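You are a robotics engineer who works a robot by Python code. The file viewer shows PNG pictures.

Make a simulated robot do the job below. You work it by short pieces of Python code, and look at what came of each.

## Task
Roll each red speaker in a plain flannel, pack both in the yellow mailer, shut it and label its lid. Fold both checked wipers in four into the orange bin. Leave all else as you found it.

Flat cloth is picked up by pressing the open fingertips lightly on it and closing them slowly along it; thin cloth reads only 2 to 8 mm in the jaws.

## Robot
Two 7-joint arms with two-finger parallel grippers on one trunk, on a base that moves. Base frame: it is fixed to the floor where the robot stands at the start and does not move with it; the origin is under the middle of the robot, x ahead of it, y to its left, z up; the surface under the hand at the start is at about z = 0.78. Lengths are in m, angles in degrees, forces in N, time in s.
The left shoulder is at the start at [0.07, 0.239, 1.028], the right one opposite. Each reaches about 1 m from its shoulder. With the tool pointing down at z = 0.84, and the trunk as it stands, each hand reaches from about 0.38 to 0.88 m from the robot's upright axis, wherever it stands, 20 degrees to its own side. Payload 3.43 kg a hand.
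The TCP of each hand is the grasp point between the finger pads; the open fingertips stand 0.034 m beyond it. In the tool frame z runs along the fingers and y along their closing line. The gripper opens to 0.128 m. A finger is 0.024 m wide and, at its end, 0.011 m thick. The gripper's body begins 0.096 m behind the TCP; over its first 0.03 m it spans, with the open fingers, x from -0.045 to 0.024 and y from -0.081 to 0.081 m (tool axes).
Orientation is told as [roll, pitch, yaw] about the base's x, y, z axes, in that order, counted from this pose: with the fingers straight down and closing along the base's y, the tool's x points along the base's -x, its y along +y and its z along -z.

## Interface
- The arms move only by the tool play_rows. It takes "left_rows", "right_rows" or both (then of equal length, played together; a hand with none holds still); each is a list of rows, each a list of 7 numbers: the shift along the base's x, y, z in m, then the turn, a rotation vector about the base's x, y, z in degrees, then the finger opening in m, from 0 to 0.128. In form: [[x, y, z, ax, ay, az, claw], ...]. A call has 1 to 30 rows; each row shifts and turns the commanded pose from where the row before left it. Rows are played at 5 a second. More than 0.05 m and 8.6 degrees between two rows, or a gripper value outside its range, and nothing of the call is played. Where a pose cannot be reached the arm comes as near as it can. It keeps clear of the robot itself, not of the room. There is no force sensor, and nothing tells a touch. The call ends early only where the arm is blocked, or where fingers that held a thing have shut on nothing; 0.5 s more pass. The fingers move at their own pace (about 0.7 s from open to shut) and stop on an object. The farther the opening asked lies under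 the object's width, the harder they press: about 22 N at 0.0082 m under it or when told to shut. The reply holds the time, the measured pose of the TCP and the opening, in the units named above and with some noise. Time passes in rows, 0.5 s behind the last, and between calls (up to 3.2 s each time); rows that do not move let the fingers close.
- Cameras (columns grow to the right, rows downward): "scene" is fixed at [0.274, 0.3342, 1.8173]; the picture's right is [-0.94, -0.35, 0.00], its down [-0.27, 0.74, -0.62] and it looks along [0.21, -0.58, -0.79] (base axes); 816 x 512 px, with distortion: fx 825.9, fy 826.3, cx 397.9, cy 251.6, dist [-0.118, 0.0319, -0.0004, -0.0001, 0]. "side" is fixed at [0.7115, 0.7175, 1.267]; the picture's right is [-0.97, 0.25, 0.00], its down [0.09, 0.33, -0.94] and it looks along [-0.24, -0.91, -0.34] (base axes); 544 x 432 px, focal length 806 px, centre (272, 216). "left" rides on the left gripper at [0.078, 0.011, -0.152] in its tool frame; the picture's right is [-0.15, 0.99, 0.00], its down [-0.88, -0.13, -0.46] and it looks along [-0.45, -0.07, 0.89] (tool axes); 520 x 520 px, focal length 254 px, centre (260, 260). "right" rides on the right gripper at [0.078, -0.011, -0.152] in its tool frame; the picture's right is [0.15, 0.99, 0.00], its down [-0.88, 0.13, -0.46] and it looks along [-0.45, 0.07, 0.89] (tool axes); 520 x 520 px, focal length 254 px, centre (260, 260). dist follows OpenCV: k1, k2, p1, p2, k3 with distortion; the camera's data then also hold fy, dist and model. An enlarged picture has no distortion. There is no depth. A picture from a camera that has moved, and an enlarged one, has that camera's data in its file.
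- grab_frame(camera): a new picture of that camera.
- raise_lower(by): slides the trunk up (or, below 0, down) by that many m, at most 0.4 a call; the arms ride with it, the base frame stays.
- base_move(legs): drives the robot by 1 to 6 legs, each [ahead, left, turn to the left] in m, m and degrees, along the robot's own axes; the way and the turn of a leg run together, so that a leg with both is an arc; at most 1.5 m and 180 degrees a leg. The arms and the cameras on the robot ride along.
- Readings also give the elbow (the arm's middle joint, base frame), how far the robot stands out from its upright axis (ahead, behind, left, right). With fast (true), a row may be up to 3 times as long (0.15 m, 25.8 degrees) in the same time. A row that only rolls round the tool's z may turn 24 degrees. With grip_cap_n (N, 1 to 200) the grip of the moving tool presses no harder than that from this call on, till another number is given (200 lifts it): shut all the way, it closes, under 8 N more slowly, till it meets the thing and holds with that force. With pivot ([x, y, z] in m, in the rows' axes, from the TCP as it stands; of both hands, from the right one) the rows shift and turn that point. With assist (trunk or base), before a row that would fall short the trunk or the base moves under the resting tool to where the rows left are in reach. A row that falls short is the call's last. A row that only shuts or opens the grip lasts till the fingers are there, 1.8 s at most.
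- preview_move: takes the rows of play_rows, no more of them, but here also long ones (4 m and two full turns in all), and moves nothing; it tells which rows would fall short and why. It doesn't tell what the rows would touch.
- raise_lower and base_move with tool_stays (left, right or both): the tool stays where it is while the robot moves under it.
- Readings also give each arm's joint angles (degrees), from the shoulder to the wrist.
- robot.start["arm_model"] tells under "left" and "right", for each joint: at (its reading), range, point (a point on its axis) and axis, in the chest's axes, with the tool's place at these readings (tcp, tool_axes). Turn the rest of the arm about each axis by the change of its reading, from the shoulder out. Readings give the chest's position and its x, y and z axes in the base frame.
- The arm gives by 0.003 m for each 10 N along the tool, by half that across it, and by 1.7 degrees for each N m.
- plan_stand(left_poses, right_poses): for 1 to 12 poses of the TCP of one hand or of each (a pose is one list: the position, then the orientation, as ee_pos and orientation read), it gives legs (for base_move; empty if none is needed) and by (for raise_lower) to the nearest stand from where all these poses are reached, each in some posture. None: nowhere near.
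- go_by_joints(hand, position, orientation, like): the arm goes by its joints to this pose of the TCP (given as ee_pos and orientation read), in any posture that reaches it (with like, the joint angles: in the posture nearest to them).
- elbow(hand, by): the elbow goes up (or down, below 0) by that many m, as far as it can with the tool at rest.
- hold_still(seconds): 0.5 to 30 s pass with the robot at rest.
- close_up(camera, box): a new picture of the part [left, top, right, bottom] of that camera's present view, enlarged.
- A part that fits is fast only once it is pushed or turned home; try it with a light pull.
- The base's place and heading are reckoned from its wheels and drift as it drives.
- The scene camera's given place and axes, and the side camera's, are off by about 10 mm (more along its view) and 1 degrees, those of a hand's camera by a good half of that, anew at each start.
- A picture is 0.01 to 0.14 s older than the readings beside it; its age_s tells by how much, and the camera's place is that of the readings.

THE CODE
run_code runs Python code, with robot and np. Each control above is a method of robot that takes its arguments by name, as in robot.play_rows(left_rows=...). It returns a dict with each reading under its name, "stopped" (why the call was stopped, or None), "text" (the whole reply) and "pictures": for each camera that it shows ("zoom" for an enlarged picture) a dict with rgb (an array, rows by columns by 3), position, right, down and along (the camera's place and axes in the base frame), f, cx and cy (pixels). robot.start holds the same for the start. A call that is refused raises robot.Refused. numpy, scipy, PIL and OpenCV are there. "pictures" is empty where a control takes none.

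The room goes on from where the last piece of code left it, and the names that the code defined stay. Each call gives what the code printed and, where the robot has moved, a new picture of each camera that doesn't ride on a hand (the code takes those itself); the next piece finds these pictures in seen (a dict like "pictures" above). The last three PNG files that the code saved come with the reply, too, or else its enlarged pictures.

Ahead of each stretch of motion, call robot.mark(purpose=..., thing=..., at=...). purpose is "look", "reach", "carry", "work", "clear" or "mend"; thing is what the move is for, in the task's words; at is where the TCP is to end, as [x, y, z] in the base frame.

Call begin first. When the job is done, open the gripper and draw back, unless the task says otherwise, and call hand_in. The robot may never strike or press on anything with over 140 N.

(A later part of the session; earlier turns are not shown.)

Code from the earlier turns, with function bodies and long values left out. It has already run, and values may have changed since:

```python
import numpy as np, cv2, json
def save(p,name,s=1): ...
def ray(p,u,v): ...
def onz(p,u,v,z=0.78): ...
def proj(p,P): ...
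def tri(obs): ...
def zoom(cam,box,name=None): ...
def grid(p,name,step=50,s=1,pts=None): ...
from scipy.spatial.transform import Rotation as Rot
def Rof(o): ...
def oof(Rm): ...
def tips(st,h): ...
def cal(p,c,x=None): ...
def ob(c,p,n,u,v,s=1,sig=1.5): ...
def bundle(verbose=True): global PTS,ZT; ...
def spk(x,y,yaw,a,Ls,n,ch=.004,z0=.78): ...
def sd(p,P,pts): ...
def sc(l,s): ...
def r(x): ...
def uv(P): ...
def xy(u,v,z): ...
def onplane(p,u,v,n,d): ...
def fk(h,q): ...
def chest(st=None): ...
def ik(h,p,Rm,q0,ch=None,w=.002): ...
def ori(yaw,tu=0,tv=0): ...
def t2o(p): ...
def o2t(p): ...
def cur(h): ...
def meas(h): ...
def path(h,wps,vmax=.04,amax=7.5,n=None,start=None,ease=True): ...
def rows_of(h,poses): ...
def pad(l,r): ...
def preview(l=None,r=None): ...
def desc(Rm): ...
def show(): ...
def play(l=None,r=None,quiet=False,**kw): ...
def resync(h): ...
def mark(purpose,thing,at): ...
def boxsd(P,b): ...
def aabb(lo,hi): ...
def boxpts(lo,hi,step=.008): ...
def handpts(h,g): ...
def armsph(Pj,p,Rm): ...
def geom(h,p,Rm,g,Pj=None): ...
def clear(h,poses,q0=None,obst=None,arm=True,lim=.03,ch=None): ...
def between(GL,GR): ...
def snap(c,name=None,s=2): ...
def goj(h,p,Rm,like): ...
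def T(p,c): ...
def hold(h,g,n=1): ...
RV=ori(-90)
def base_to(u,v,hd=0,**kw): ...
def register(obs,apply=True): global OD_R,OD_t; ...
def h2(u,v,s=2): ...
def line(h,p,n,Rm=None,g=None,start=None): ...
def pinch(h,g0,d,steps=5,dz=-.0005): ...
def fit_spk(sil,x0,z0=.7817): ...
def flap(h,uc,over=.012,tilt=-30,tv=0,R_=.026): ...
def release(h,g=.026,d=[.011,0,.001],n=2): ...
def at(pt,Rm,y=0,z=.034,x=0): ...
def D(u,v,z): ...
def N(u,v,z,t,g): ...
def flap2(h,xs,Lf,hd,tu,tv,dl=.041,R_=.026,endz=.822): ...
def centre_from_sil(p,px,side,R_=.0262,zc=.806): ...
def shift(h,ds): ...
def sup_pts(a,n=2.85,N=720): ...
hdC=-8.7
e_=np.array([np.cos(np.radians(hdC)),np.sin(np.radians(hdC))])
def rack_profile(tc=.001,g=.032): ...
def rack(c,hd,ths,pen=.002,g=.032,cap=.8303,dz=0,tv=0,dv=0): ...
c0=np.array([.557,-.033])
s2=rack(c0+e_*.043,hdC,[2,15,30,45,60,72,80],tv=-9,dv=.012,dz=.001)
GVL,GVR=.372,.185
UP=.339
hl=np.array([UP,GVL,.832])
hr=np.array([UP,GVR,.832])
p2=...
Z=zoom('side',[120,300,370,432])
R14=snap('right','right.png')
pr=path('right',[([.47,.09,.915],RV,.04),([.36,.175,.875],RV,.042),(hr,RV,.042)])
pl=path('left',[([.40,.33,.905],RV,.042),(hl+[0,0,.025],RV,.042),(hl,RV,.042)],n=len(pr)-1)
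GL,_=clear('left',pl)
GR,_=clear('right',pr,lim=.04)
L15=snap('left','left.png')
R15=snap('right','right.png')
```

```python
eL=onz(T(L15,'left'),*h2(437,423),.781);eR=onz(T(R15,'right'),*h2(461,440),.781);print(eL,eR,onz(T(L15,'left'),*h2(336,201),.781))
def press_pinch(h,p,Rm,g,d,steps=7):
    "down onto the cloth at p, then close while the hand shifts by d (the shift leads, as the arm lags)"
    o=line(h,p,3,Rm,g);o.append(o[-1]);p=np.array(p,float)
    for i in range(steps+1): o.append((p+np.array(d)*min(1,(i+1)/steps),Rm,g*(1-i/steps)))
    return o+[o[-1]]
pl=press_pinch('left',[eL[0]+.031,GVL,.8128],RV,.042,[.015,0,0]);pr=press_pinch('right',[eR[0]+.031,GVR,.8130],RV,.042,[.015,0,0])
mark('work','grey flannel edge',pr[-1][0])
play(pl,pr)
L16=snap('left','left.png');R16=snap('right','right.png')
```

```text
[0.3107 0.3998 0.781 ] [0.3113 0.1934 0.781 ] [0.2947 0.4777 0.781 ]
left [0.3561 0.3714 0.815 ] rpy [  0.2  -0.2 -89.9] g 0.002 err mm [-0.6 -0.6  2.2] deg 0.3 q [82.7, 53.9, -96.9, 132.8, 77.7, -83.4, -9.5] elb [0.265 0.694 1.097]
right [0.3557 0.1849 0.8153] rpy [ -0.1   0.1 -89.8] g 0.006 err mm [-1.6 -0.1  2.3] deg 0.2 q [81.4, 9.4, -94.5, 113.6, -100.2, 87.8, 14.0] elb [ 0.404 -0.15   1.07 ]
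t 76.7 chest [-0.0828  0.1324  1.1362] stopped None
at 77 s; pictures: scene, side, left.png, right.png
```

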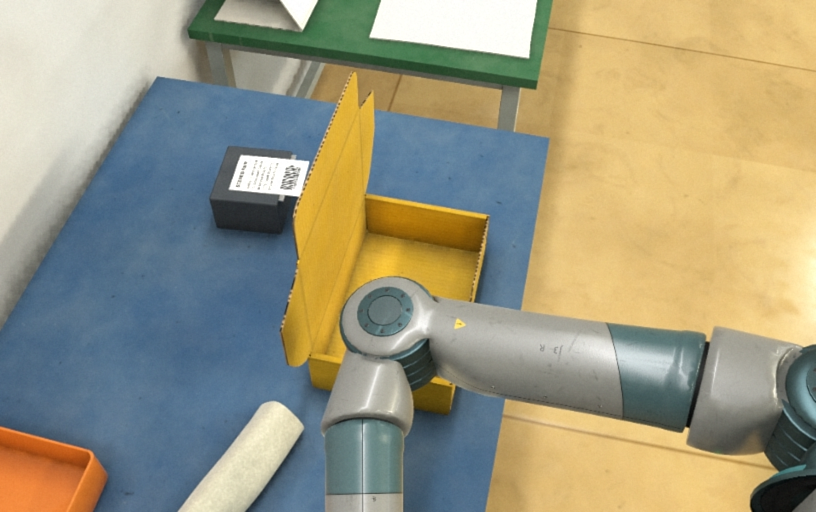

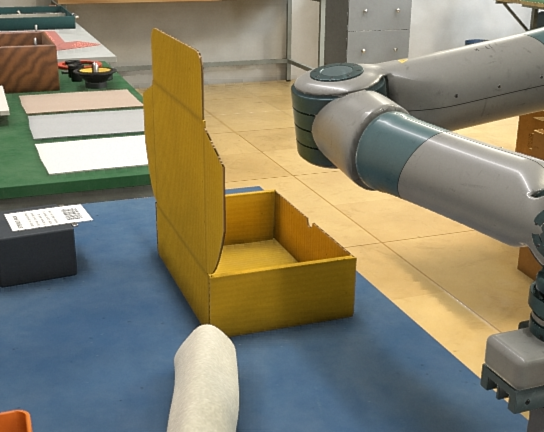

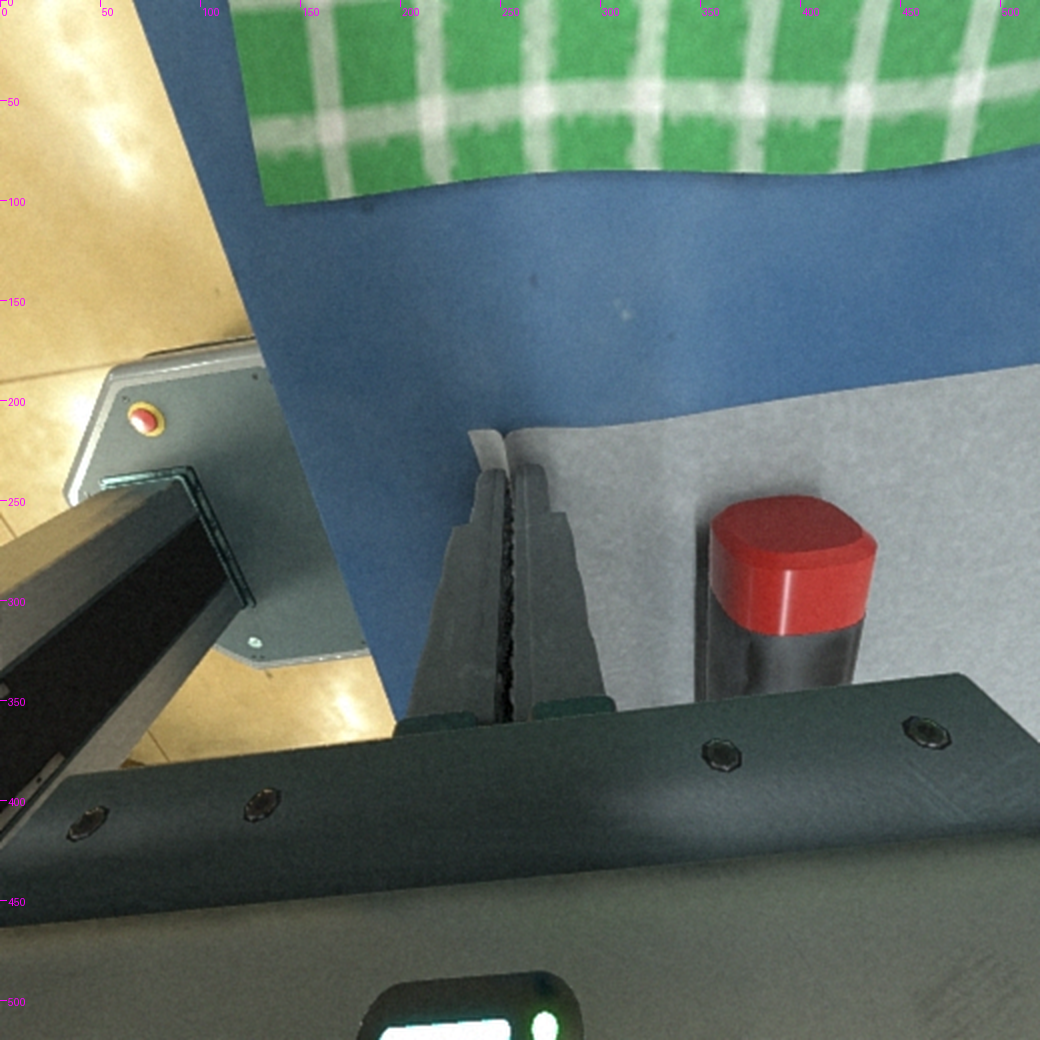

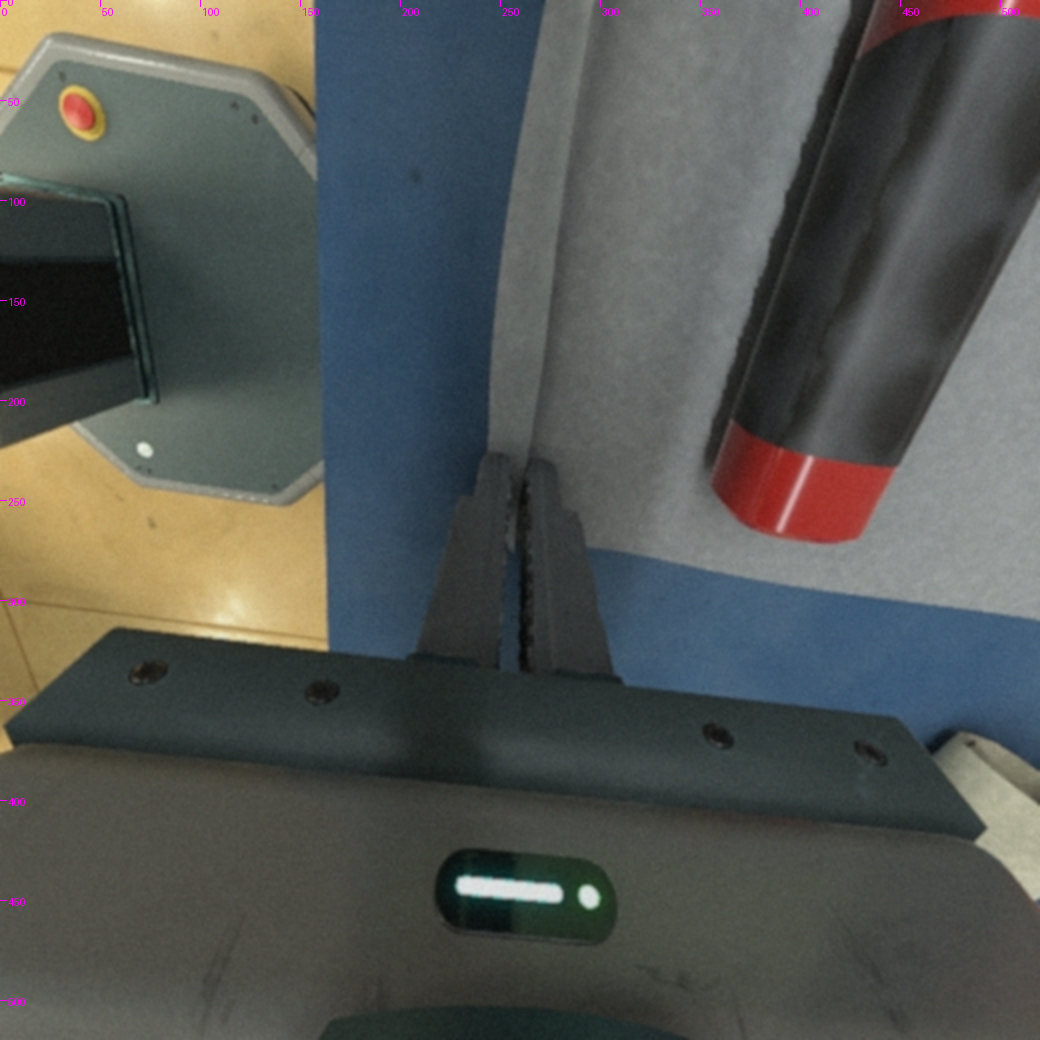

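```python
xg=fit_spk([(T(R16,'right'),sc([(711,483),(733,421),(860,52),(897,467),(858,539),(825,543),(1035,180)],2)),(T(L16,'left'),sc([(711,522),(790,495),(876,543),(866,612),(853,682),(709,600)],2))],[.448,.278,np.pi/2])
pl=path('left',flap2('left',xg,.091,0,-6,0,endz=.817),n=16);pr=path('right',flap2('right',xg,.090,0,-6,0,endz=.817),n=16)
GL,_=clear('left',pl);GR,_=clear('right',pr,lim=.05);between(GL,GR);x=preview(pl,pr)
if 'every row' in x['text']:
    mark('work','grey flannel over the speaker',pr[-1][0])
    play(pl,pr)
    L17=snap('left','left.png');R17=snap('right','right.png')
```

```text
speaker [0.4479 0.2773] 90.78352077077676 rms 1.884963622570973
left s0 0.090389236861324 tips [[0.508, 0.371, 0.841], [0.537, 0.371, 0.837], [0.536, 0.371, 0.817]]
right s0 0.09354600369129418 tips [[0.509, 0.185, 0.841], [0.538, 0.185, 0.837], [0.537, 0.185, 0.817]]
left n 16 {('fing', 'table'): (0.0084, 0)} ikerr 0.0 q [ 87.  40. -93.  92.  92. -89. -37.]
right n 16 {('fing', 'table'): (0.0083, 0)} ikerr 0.0 q [ 85.   5. -89.  74. -90.  91. -22.]
hand to hand (0.0363, 11, 'body', 'cam')
every row is in reach
left [0.5395 0.371  0.8507] rpy [ -5.9  -0.3 -89.9] g 0.002 err mm [ 0.3 -0.3 -0.1] deg 0.3 q [87.4, 40.7, -93.3, 93.8, 92.4, -88.3, -36.5] elb [0.334 0.621 1.119]
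right [0.5392 0.185  0.8506] rpy [ -5.6  -0.3 -89.8] g 0.002 err mm [-1.5  0.  -0.2] deg 0.5 q [84.9, 5.3, -89.3, 75.5, -90.1, 91.0, -20.5] elb [ 0.409 -0.12   1.098]
t 80.4 chest [-0.0805  0.1325  1.1359] stopped None
at 81 s; pictures: scene, side, left.png, right.png
```

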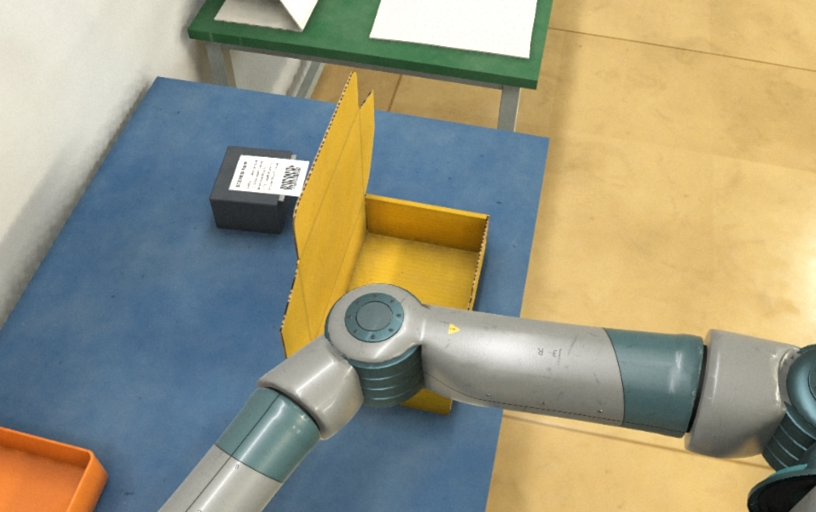

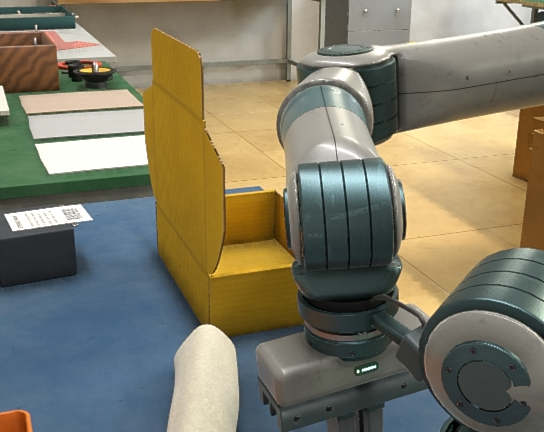

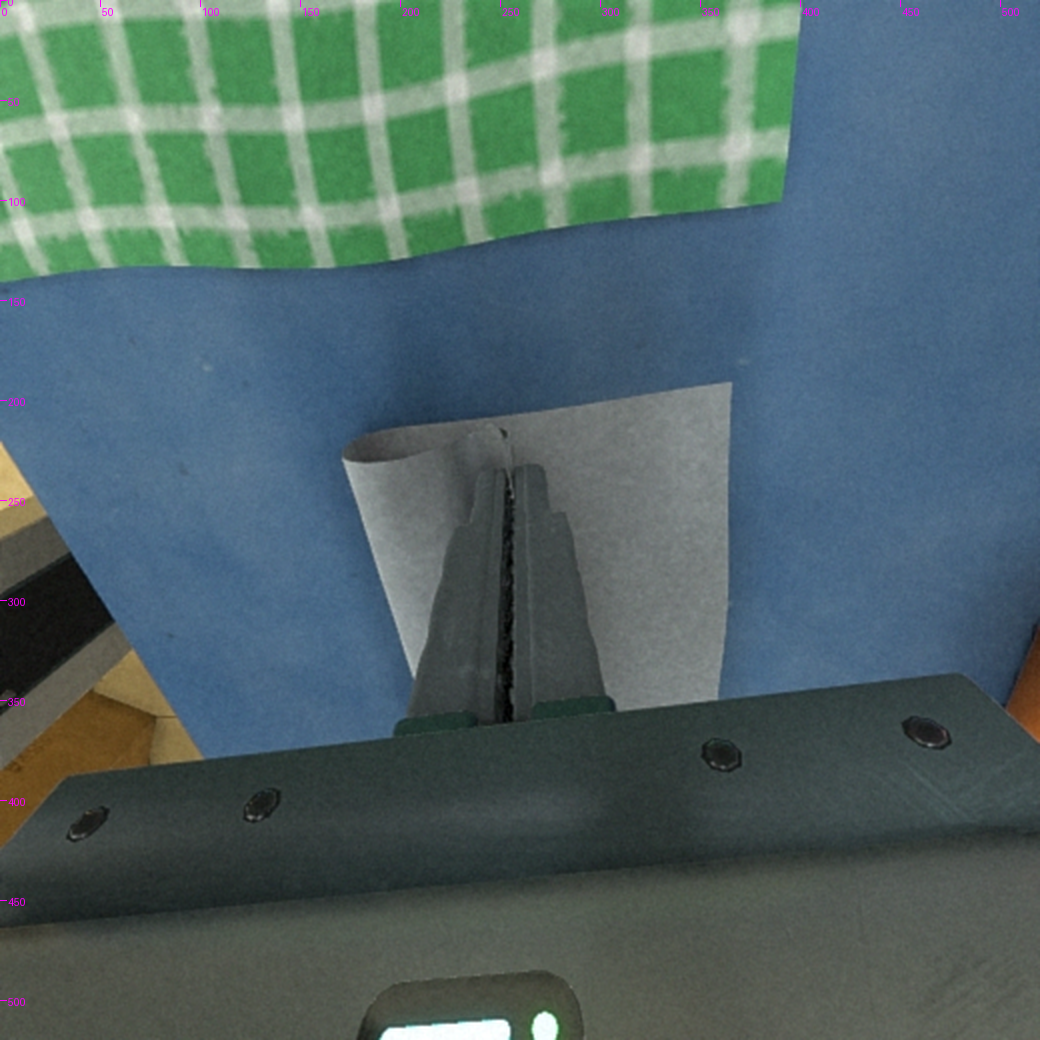

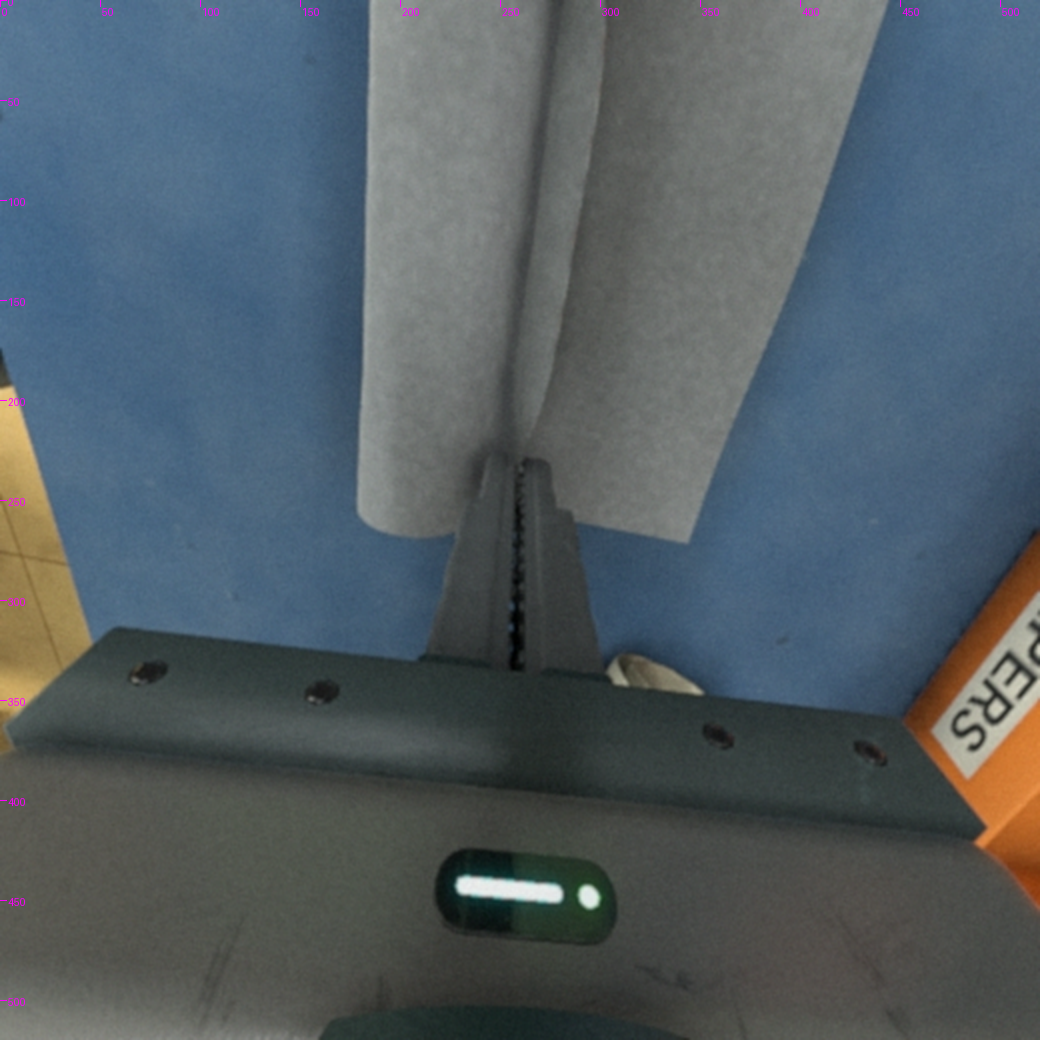

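```python
print(centre_from_sil(T(R17,'right'),sc([(370,10),(366,200),(361,400),(357,500)],2),-1))
print(centre_from_sil(T(L17,'left'),sc([(342,460),(380,570),(414,675)],2),-1))
print('far',onz(T(L17,'left'),*h2(732,382),.781),onz(T(R17,'right'),*h2(689,543),.781),'wiper',onz(T(L17,'left'),*h2(782,201),.781))
```

```text
[[0.4976 0.3211]
 [0.4968 0.2741]
 [0.4954 0.207 ]
 [0.4938 0.1633]]
[[0.496  0.3944]
 [0.4966 0.3443]
 [0.4963 0.2845]]
far [0.6225 0.3953 0.781 ] [0.6212 0.1537 0.781 ] wiper [0.6369 0.4552 0.781 ]
at 81 s; pictures: none, as the robot has not moved
```

```python
l0=shift('left',[(-.002,0,-.008,0),(-.003,0,-.013,0),(.003,0,-.013,.014),(.008,0,-.009,.024)])
r0=shift('right',[(-.003,0,-.008,0),(-.004,0,-.013,0),(.002,0,-.013,.014),(.007,0,-.009,.024)])
pl=l0+path('left',[(l0[-1][0]+[.004,-.004,.052],None,.028),([.455,.285,.905],RV,.032)],start=l0[-1],n=7)
pr=r0+path('right',[(r0[-1][0]+[.004,-.006,.052],None,.03),([.53,.06,.93],ori(-100),.07)],start=r0[-1],n=7)
GL,_=clear('left',pl);GR,_=clear('right',pr,lim=.05);between(GL,GR)
mark('clear','grey flannel',pl[-1][0])
play(pl,pr)
L18=snap('left','left.png');R18=snap('right','right.png')
```

```text
left n 11 {('fing', 'table'): (0.0221, 2)} ikerr 0.0 q [ 92.  38. -92. 114.  91. -89. -13.]
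right n 11 {('fing', 'table'): (0.0221, 2), ('arm', 'lid'): (0.0413, 10)} ikerr 0.0 q [ 91.  23. -86.  95. -89.  94.  -9.]
hand to hand (0.0363, 0, 'body', 'cam')
left [0.4552 0.2844 0.9052] rpy [  0.   -0.1 -89.8] g 0.0305 err mm [ 0.2 -0.6  0.2] deg 0.2 q [91.9, 38.1, -91.0, 115.1, 91.2, -89.3, -12.4] elb [0.345 0.606 1.146]
right [0.5293 0.0588 0.9295] rpy [  0.1   0.1 -99.8] g 0.0704 err mm [-0.7 -1.2 -0.5] deg 0.2 q [90.9, 23.2, -86.2, 95.4, -89.1, 93.8, -8.5] elb [ 0.387 -0.251  1.144]
t 83.9 chest [-0.0807  0.1318  1.1348] stopped None
at 84 s; pictures: scene, side, left.png, right.png
```

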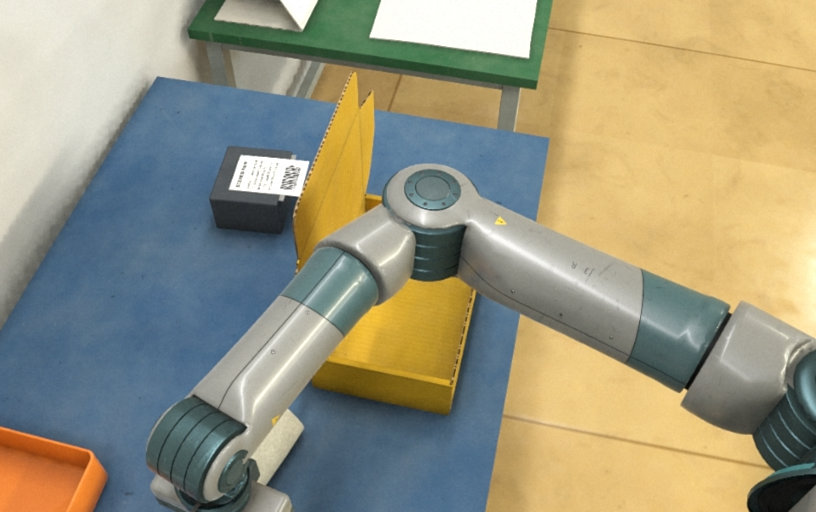

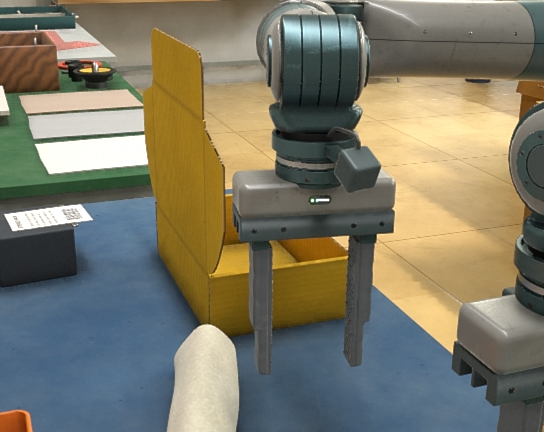

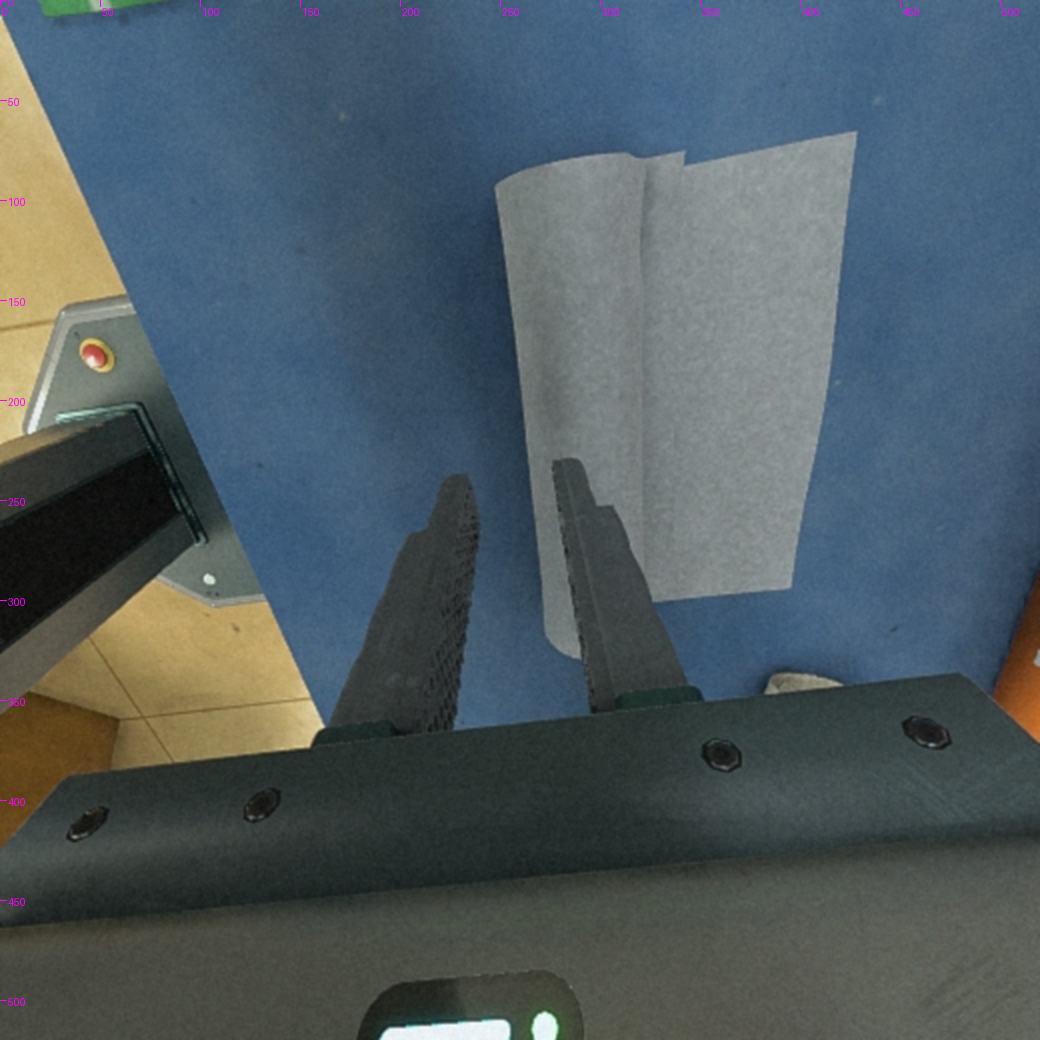

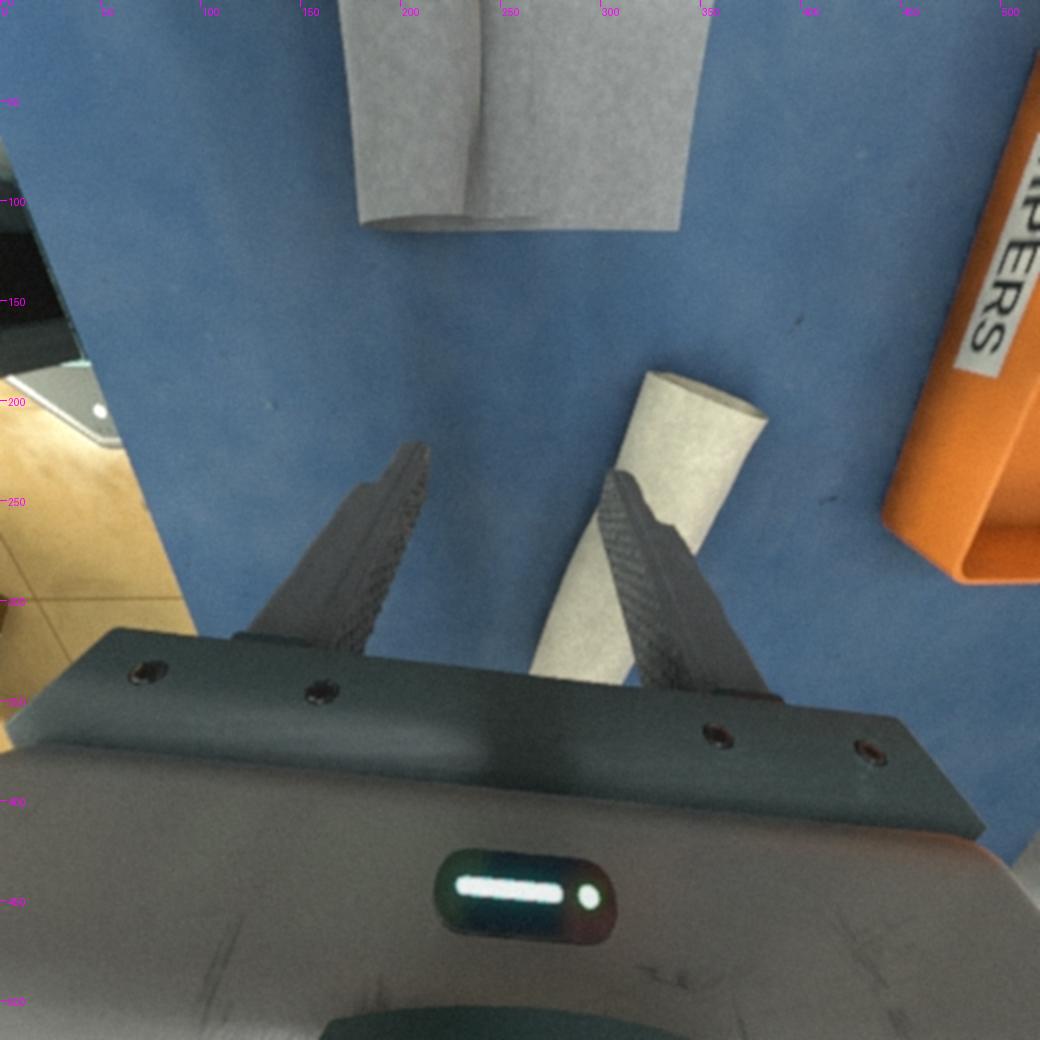

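```python
a=centre_from_sil(T(L18,'left'),sc([(505,260),(516,350),(526,430),(535,510),(541,580)],2),-1);print(a)
print('far',centre_from_sil(T(L18,'left'),sc([(641,260),(643,350),(643,430),(645,510)],2),1))
b=centre_from_sil(T(R18,'right'),sc([(340,5),(348,90)],2),-1);print(b, centre_from_sil(T(R18,'right'),sc([(482,5),(481,90)],2),1))
print('edge',onz(T(L18,'left'),*h2(685,152),.783),onz(T(R18,'right'),*h2(545,217),.782))
```

```text
[[0.4875 0.366 ]
 [0.4865 0.3289]
 [0.4855 0.2909]
 [0.4839 0.247 ]
 [0.4813 0.2029]]
far [[0.4912 0.3574]
 [0.4905 0.321 ]
 [0.4889 0.2837]
 [0.4881 0.2404]]
[[0.4884 0.2311]
 [0.4868 0.2046]] [[0.4917 0.2323]
 [0.4896 0.2051]]
edge [0.5443 0.3955 0.783 ] [0.5444 0.1584 0.782 ]
at 84 s; pictures: none, as the robot has not moved
```

```python
c0=np.array([.4885,.277]);hdG=-1.0;eG=np.array([np.cos(np.radians(hdG)),np.sin(np.radians(hdG))])
s1=rack(c0+eG*.042,hdG,[2,15,30,45,60,75,90,105,120,135,150,163])
pl=path('left',[(s1[0][0]+[-.006,0,.012],s1[0][1],.032),s1[0]],n=4)
up=[(s1[-1][0]+[.004,0,.012],s1[-1][1],.032),(s1[-1][0]+[-.008,0,.028],s1[-1][1],.032)]
up+=path('left',[(np.array([.535,.276,.892]),None,None)],start=up[-1],n=3)
mark('work','roll the speaker in the grey flannel',s1[-1][0])
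play(pl+s1[1:]+up)
L19=snap('left','left.png');R19=snap('right','right.png')
```

```text
left [0.5354 0.2748 0.8922] rpy [  0.   -0.1 -90.9] g 0.0305 err mm [ 0.4 -1.2  0.2] deg 0.1 q [90.6, 32.7, -91.7, 98.7, 90.1, -88.4, -24.4] elb [0.366 0.571 1.14 ]
right [0.5292 0.0588 0.9298] rpy [  0.1   0.1 -99.7] g 0.0704 err mm [-0.8 -1.2 -0.2] deg 0.3 q [90.8, 23.1, -86.2, 95.4, -89.2, 93.8, -8.4] elb [ 0.387 -0.25   1.145]
t 88.3 chest [-0.0806  0.1314  1.1361] stopped None
at 88 s; pictures: scene, side, left.png, right.png
```

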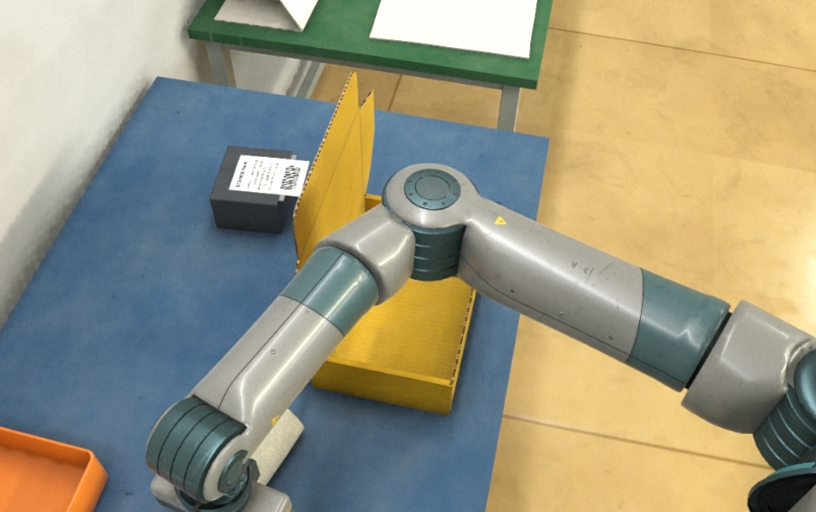

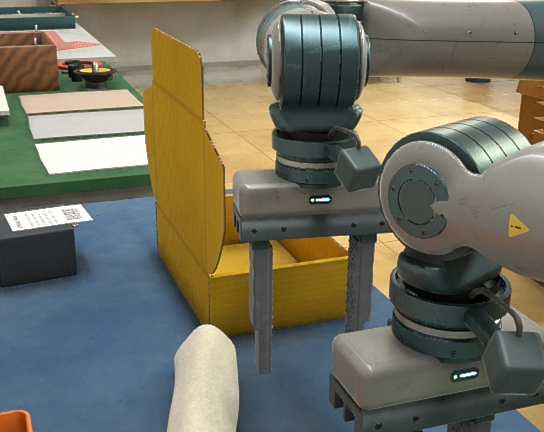

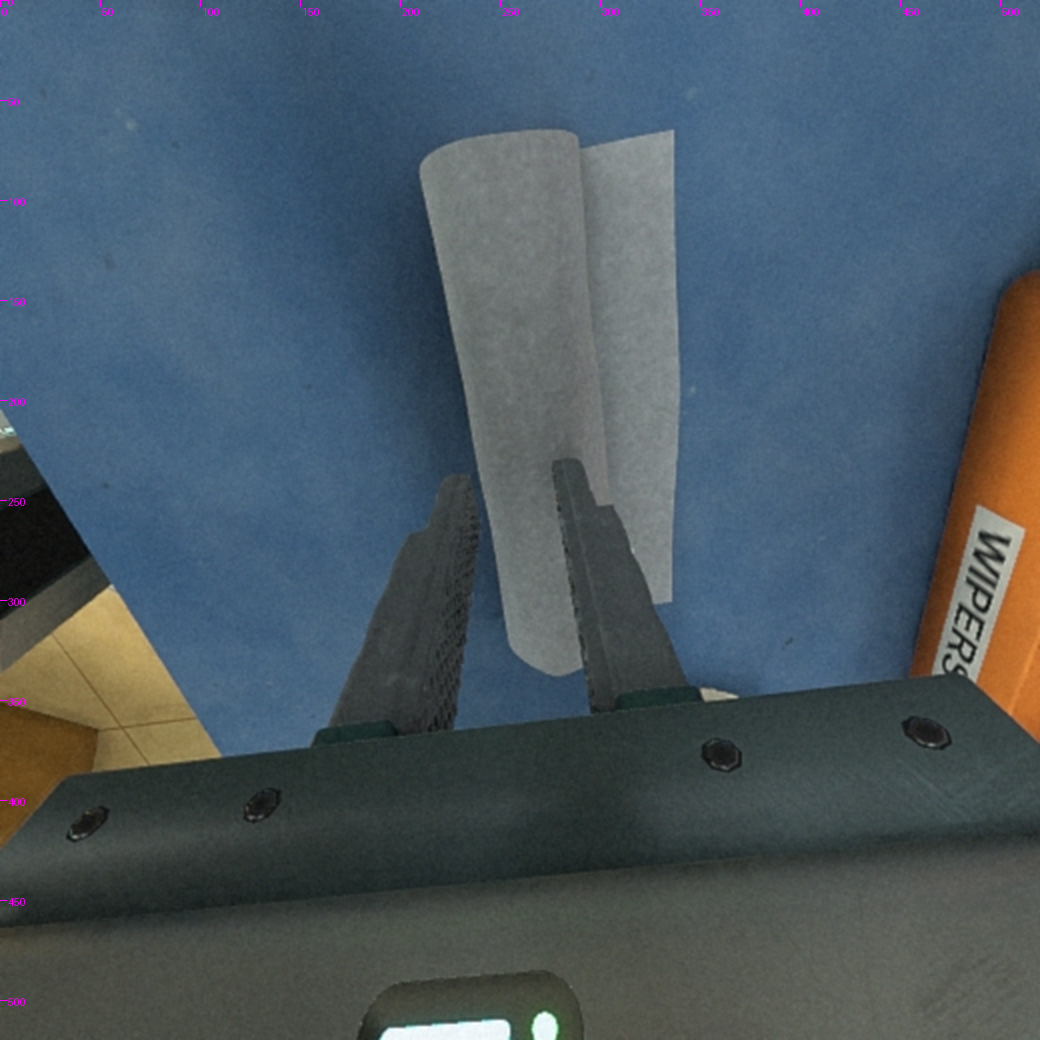

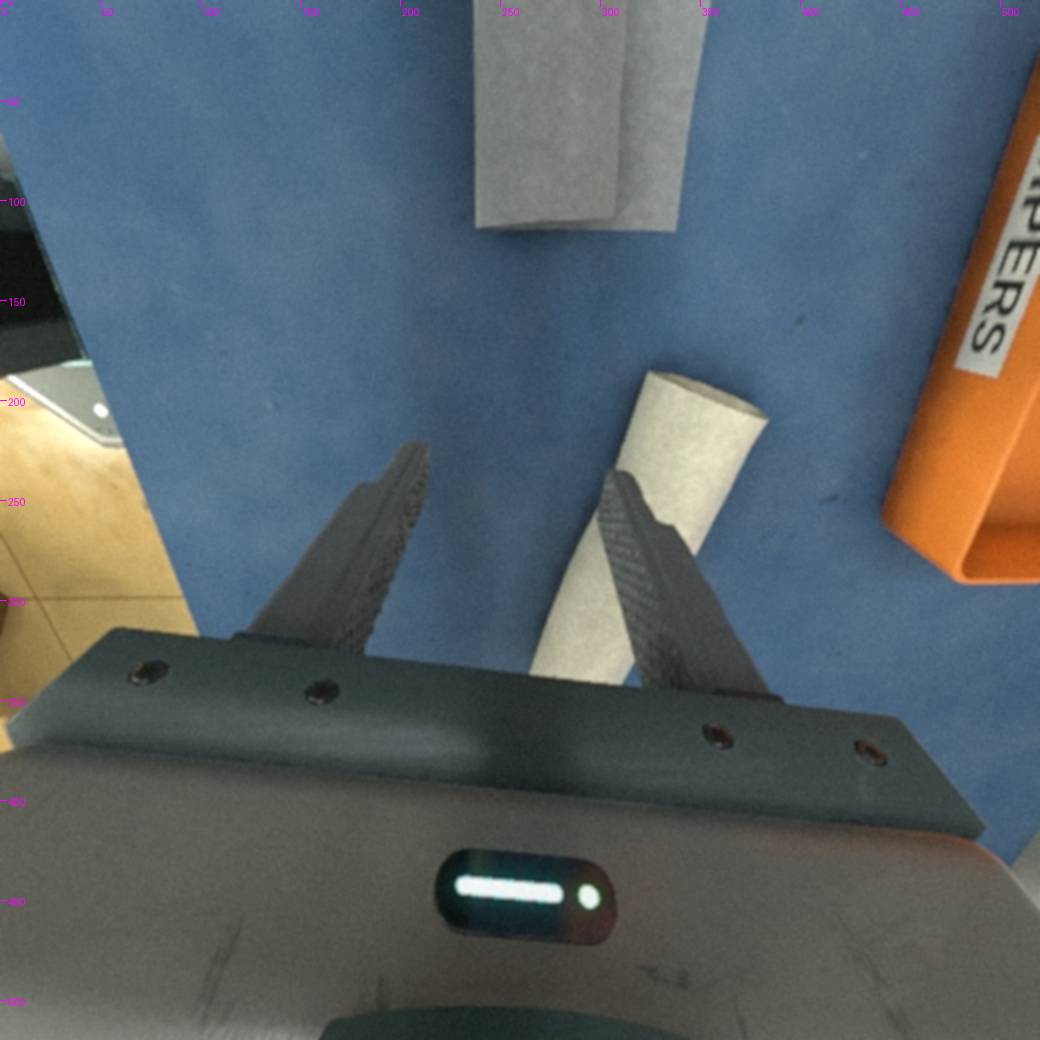

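```python
print(centre_from_sil(T(L19,'left'),sc([(435,250),(455,340),(473,440),(490,530),(503,610)],2),-1,R_=.0267,zc=.8065))
print('far',centre_from_sil(T(L19,'left'),sc([(586,250),(595,340),(605,440),(608,490)],2),1,R_=.0267,zc=.8065))
print(centre_from_sil(T(R19,'right'),sc([(474,5),(475,90)],2),-1,R_=.0267,zc=.8065), centre_from_sil(T(R19,'right'),sc([(625,5),(622,90)],2),1,R_=.0267,zc=.8065))
print('edge',onz(T(L19,'left'),*h2(674,129),.781),onz(T(R19,'right'),*h2(676,231),.781))
```

```text
[[0.5438 0.364 ]
 [0.544  0.3297]
 [0.5423 0.2854]
 [0.5408 0.2379]
 [0.5382 0.1882]]
far [[0.5488 0.3539]
 [0.5488 0.3195]
 [0.5488 0.2747]
 [0.5478 0.2492]]
[[0.5414 0.2312]
 [0.5401 0.2043]] [[0.5483 0.2288]
 [0.5488 0.2021]]
edge [0.6193 0.3912 0.781 ] [0.6125 0.1504 0.781 ]
at 88 s; pictures: none, as the robot has not moved
```

```python
c0=np.array([.5455,.275]);hdG=-1.2
s1=rack(c0+eG*.042,hdG,[2,15,30,45,60,75,90,105,120,135,150,160],dz=.0005)
pl=path('left',[(s1[0][0]+[-.004,0,.012],s1[0][1],.032),s1[0]],n=4)
up=[(s1[-1][0]+[.003,0,.012],s1[-1][1],.032),(s1[-1][0]+[-.008,0,.03],s1[-1][1],.04)]
up+=path('left',[(np.array([.62,.275,.905]),None,.08)],start=up[-1],n=3)
mark('work','roll the speaker in the grey flannel',s1[-1][0])
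play(pl+s1[1:]+up)
L20=snap('left','left.png');R20=snap('right','right.png')
```

```text
left [0.6202 0.2739 0.9052] rpy [  0.1  -0.1 -91.4] g 0.0804 err mm [ 0.2 -1.1  0.2] deg 0.2 q [91.4, 25.9, -91.0, 78.8, 91.1, -89.5, -38.1] elb [0.387 0.524 1.145]
right [0.529  0.0588 0.9298] rpy [  0.1   0.1 -99.7] g 0.0704 err mm [-1.  -1.2 -0.2] deg 0.3 q [91.1, 23.1, -86.5, 95.4, -88.9, 93.6, -8.4] elb [ 0.387 -0.251  1.146]
t 93.2 chest [-0.0804  0.1313  1.1353] stopped None
at 93 s; pictures: scene, side, left.png, right.png
```

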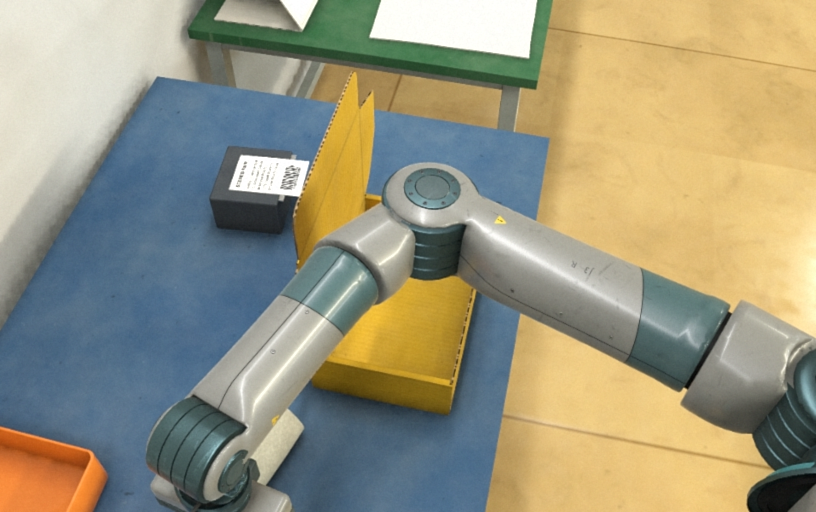

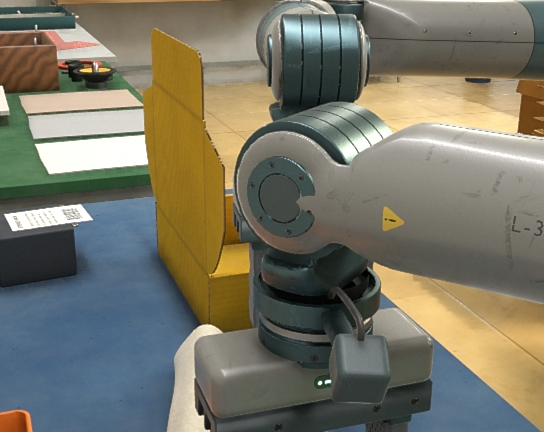

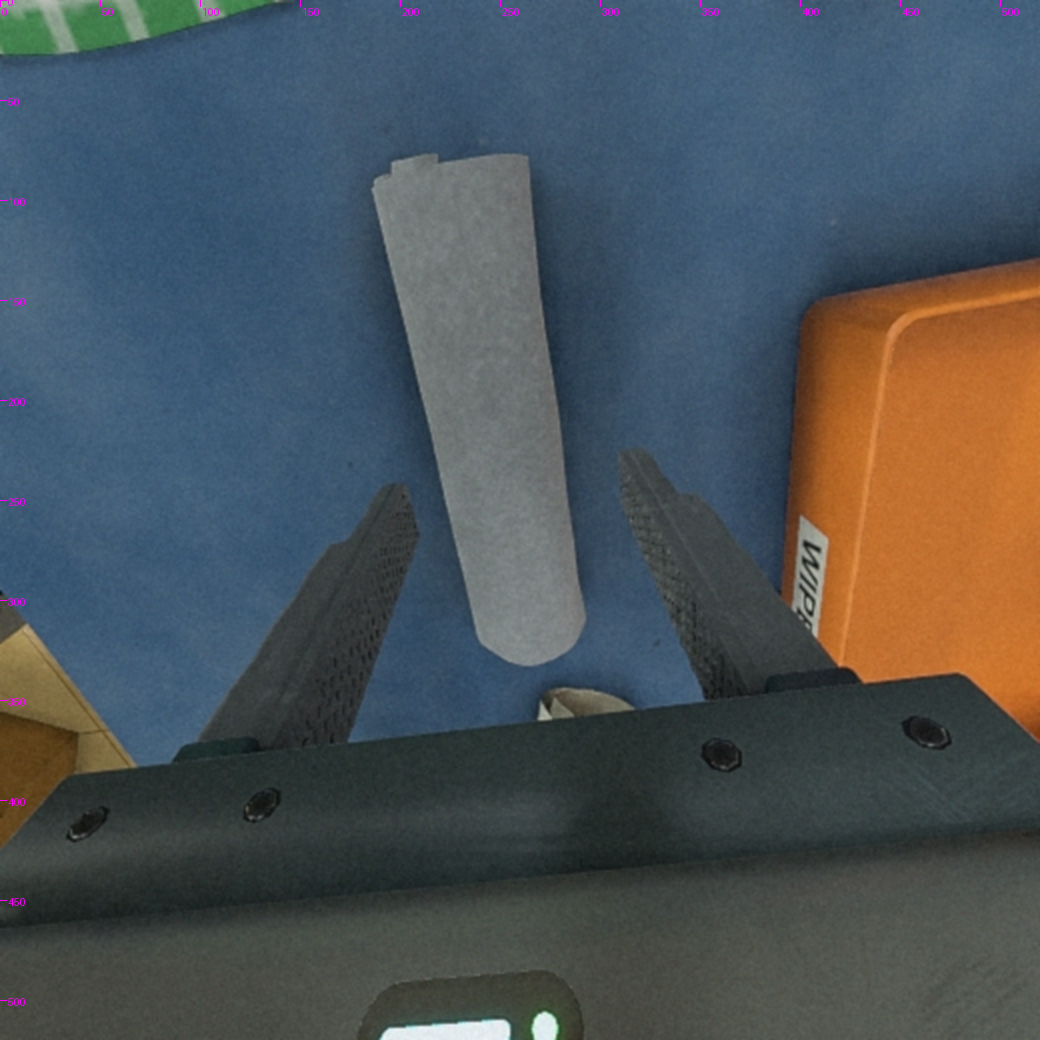

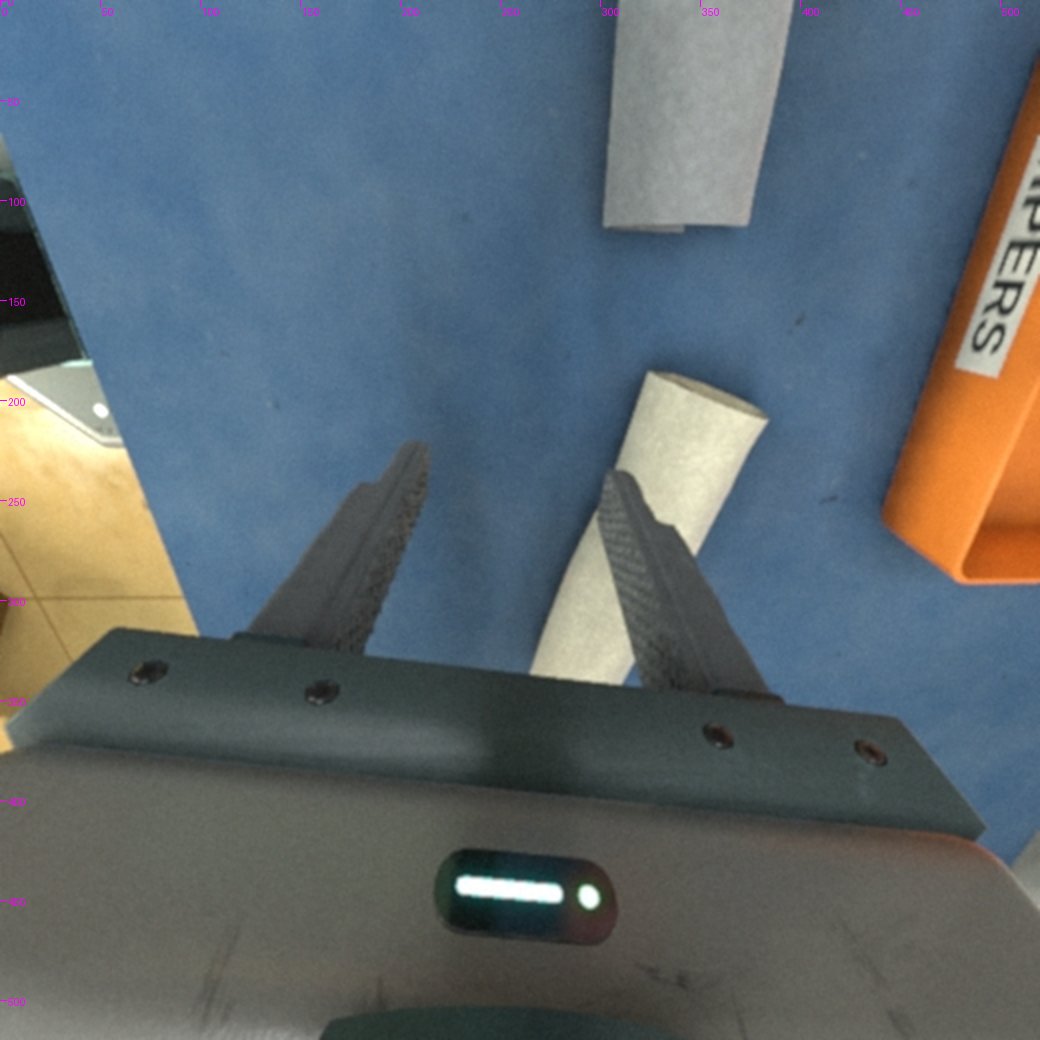

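```python
print(centre_from_sil(T(L20,'left'),sc([(395,280),(418,380),(440,480),(462,570)],2),-1,R_=.0272,zc=.807))
print('far',centre_from_sil(T(L20,'left'),sc([(539,280),(554,380),(567,480),(578,570)],2),1,R_=.0272,zc=.807))
print('grey ends',onz(T(L20,'left'),*h2(392,162),.80),onz(T(L20,'left'),*h2(528,156),.80),tri([(T(L20,'left'),*h2(478,640)),(T(R20,'right'),*h2(604,227))]),onz(T(R20,'right'),*h2(683,233),.782))
print('cream ends',onz(T(R20,'right'),*h2(649,372),.795),onz(T(R20,'right'),*h2(768,420),.795))
Sx=seen['scene'];print(onz(T(Sx,'scene'),304,429,.80),onz(T(Sx,'scene'),274,402,.83))
print('bin',[onz(T(L20,'left'),*h2(*a),.781).round(3) for a in((803,310),(783,590))])
```

```text
[[0.6094 0.3561]
 [0.6079 0.3142]
 [0.6056 0.2645]
 [0.6043 0.2107]]
far [[0.6147 0.3451]
 [0.6148 0.3019]
 [0.6138 0.2506]
 [0.6124 0.1953]]
grey ends [0.5904 0.3984 0.8   ] [0.6452 0.3906 0.8   ] (array([0.572 , 0.1521, 0.8019]), [0.0001, 0.0001]) [0.6159 0.1493 0.782 ]
cream ends [0.6015 0.0814 0.795 ] [0.6734 0.0522 0.795 ]
[ 0.5292 -0.1406  0.8   ] [ 0.5726 -0.1556  0.83  ]
bin [array([0.769, 0.308, 0.781]), array([0.767, 0.139, 0.781])]
at 93 s; pictures: none, as the robot has not moved
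```

```python
def Rz(a): return Rot.from_euler('z',a,degrees=True).as_matrix()
CG=np.array([.610,.274,.807]);CC=np.array([.595,-.041,.807])
RG=Rz(-1.5)@RV;gG=CG-RG[:,2]*.018
for lean,hd in((-14,-20),(-20,-20)):
    RC=Rz(hd)@ori(-90,0,lean);gC=CC-RC[:,2]*.020
    pr=path('right',[(gC-RC[:,2]*.06,RC,.088),(gC,RC,.084)],n=7)
    GR,_=clear('right',pr,lim=.05)
pl=path('left',[(gG+[0,0,.04],RG,.084),(gG,RG,.082)],n=7);GL,_=clear('left',pl);between(GL,GR)
```

```text
right n 7 {('fing', 'table'): (0.0105, 6), ('arm', 'lid'): (0.0137, 6), ('arm', 'wings'): (0.0175, 6), ('arm', 'wings2'): (0.0086, 6)} ikerr 0.0 q [ 86.  21. -96.  75. -96.  95. -16.]
right n 7 {('fing', 'table'): (0.0097, 6), ('arm', 'lid'): (0.0296, 6), ('arm', 'wings'): (0.0131, 6), ('arm', 'wings2'): (0.0155, 6)} ikerr 0.0 q [ 87.  17. -98.  71. -96.  99. -17.]
left n 7 {('fing', 'table'): (0.011, 6)} ikerr 0.0 q [ 85.  26. -94.  79.  87. -84. -37.]
hand to hand (0.071, 1, 'arm', 'cam')
at 93 s; pictures: none, as the robot has not moved
```

```python
LEAN=-17;RC=Rz(-20)@ori(-90,0,LEAN);gC=CC-RC[:,2]*.020
pr=path('right',[(gC-RC[:,2]*.062,RC,.088),(gC,RC,.084)],n=7)
GR,_=clear('right',pr,lim=.05);between(GL,GR);preview(pl,pr)
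mark('reach','both rolled speakers',gC)
play(pl,pr,quiet=True)
L21=snap('left','left.png');R21=snap('right','right.png');show()
```

```text
right n 7 {('fing', 'table'): (0.0101, 6), ('arm', 'lid'): (0.0212, 6), ('arm', 'wings'): (0.015, 6), ('arm', 'wings2'): (0.011, 6)} ikerr 0.0 q [ 86.  19. -97.  73. -96.  97. -16.]
hand to hand (0.0753, 0, 'arm', 'cam')
every row is in reach
left [0.6096 0.273  0.825 ] rpy [  0.1  -0.1 -91.4] g 0.0834 err mm [-0.4 -1.   0. ] deg 0.2 q [86.1, 26.4, -94.1, 80.5, 87.3, -83.4, -36.6] elb [0.385 0.528 1.103]
right [ 0.5962 -0.0369  0.8261] rpy [  -0.3  -17.  -110. ] g 0.0834 err mm [-0.8 -1.4 -0. ] deg 0.3 q [86.6, 19.4, -96.5, 74.1, -95.5, 98.0, -15.5] elb [ 0.395 -0.225  1.104]
t 95.6 chest [-0.0802  0.1312  1.1322] stopped None
at 96 s; pictures: scene, side, left.png, right.png
```

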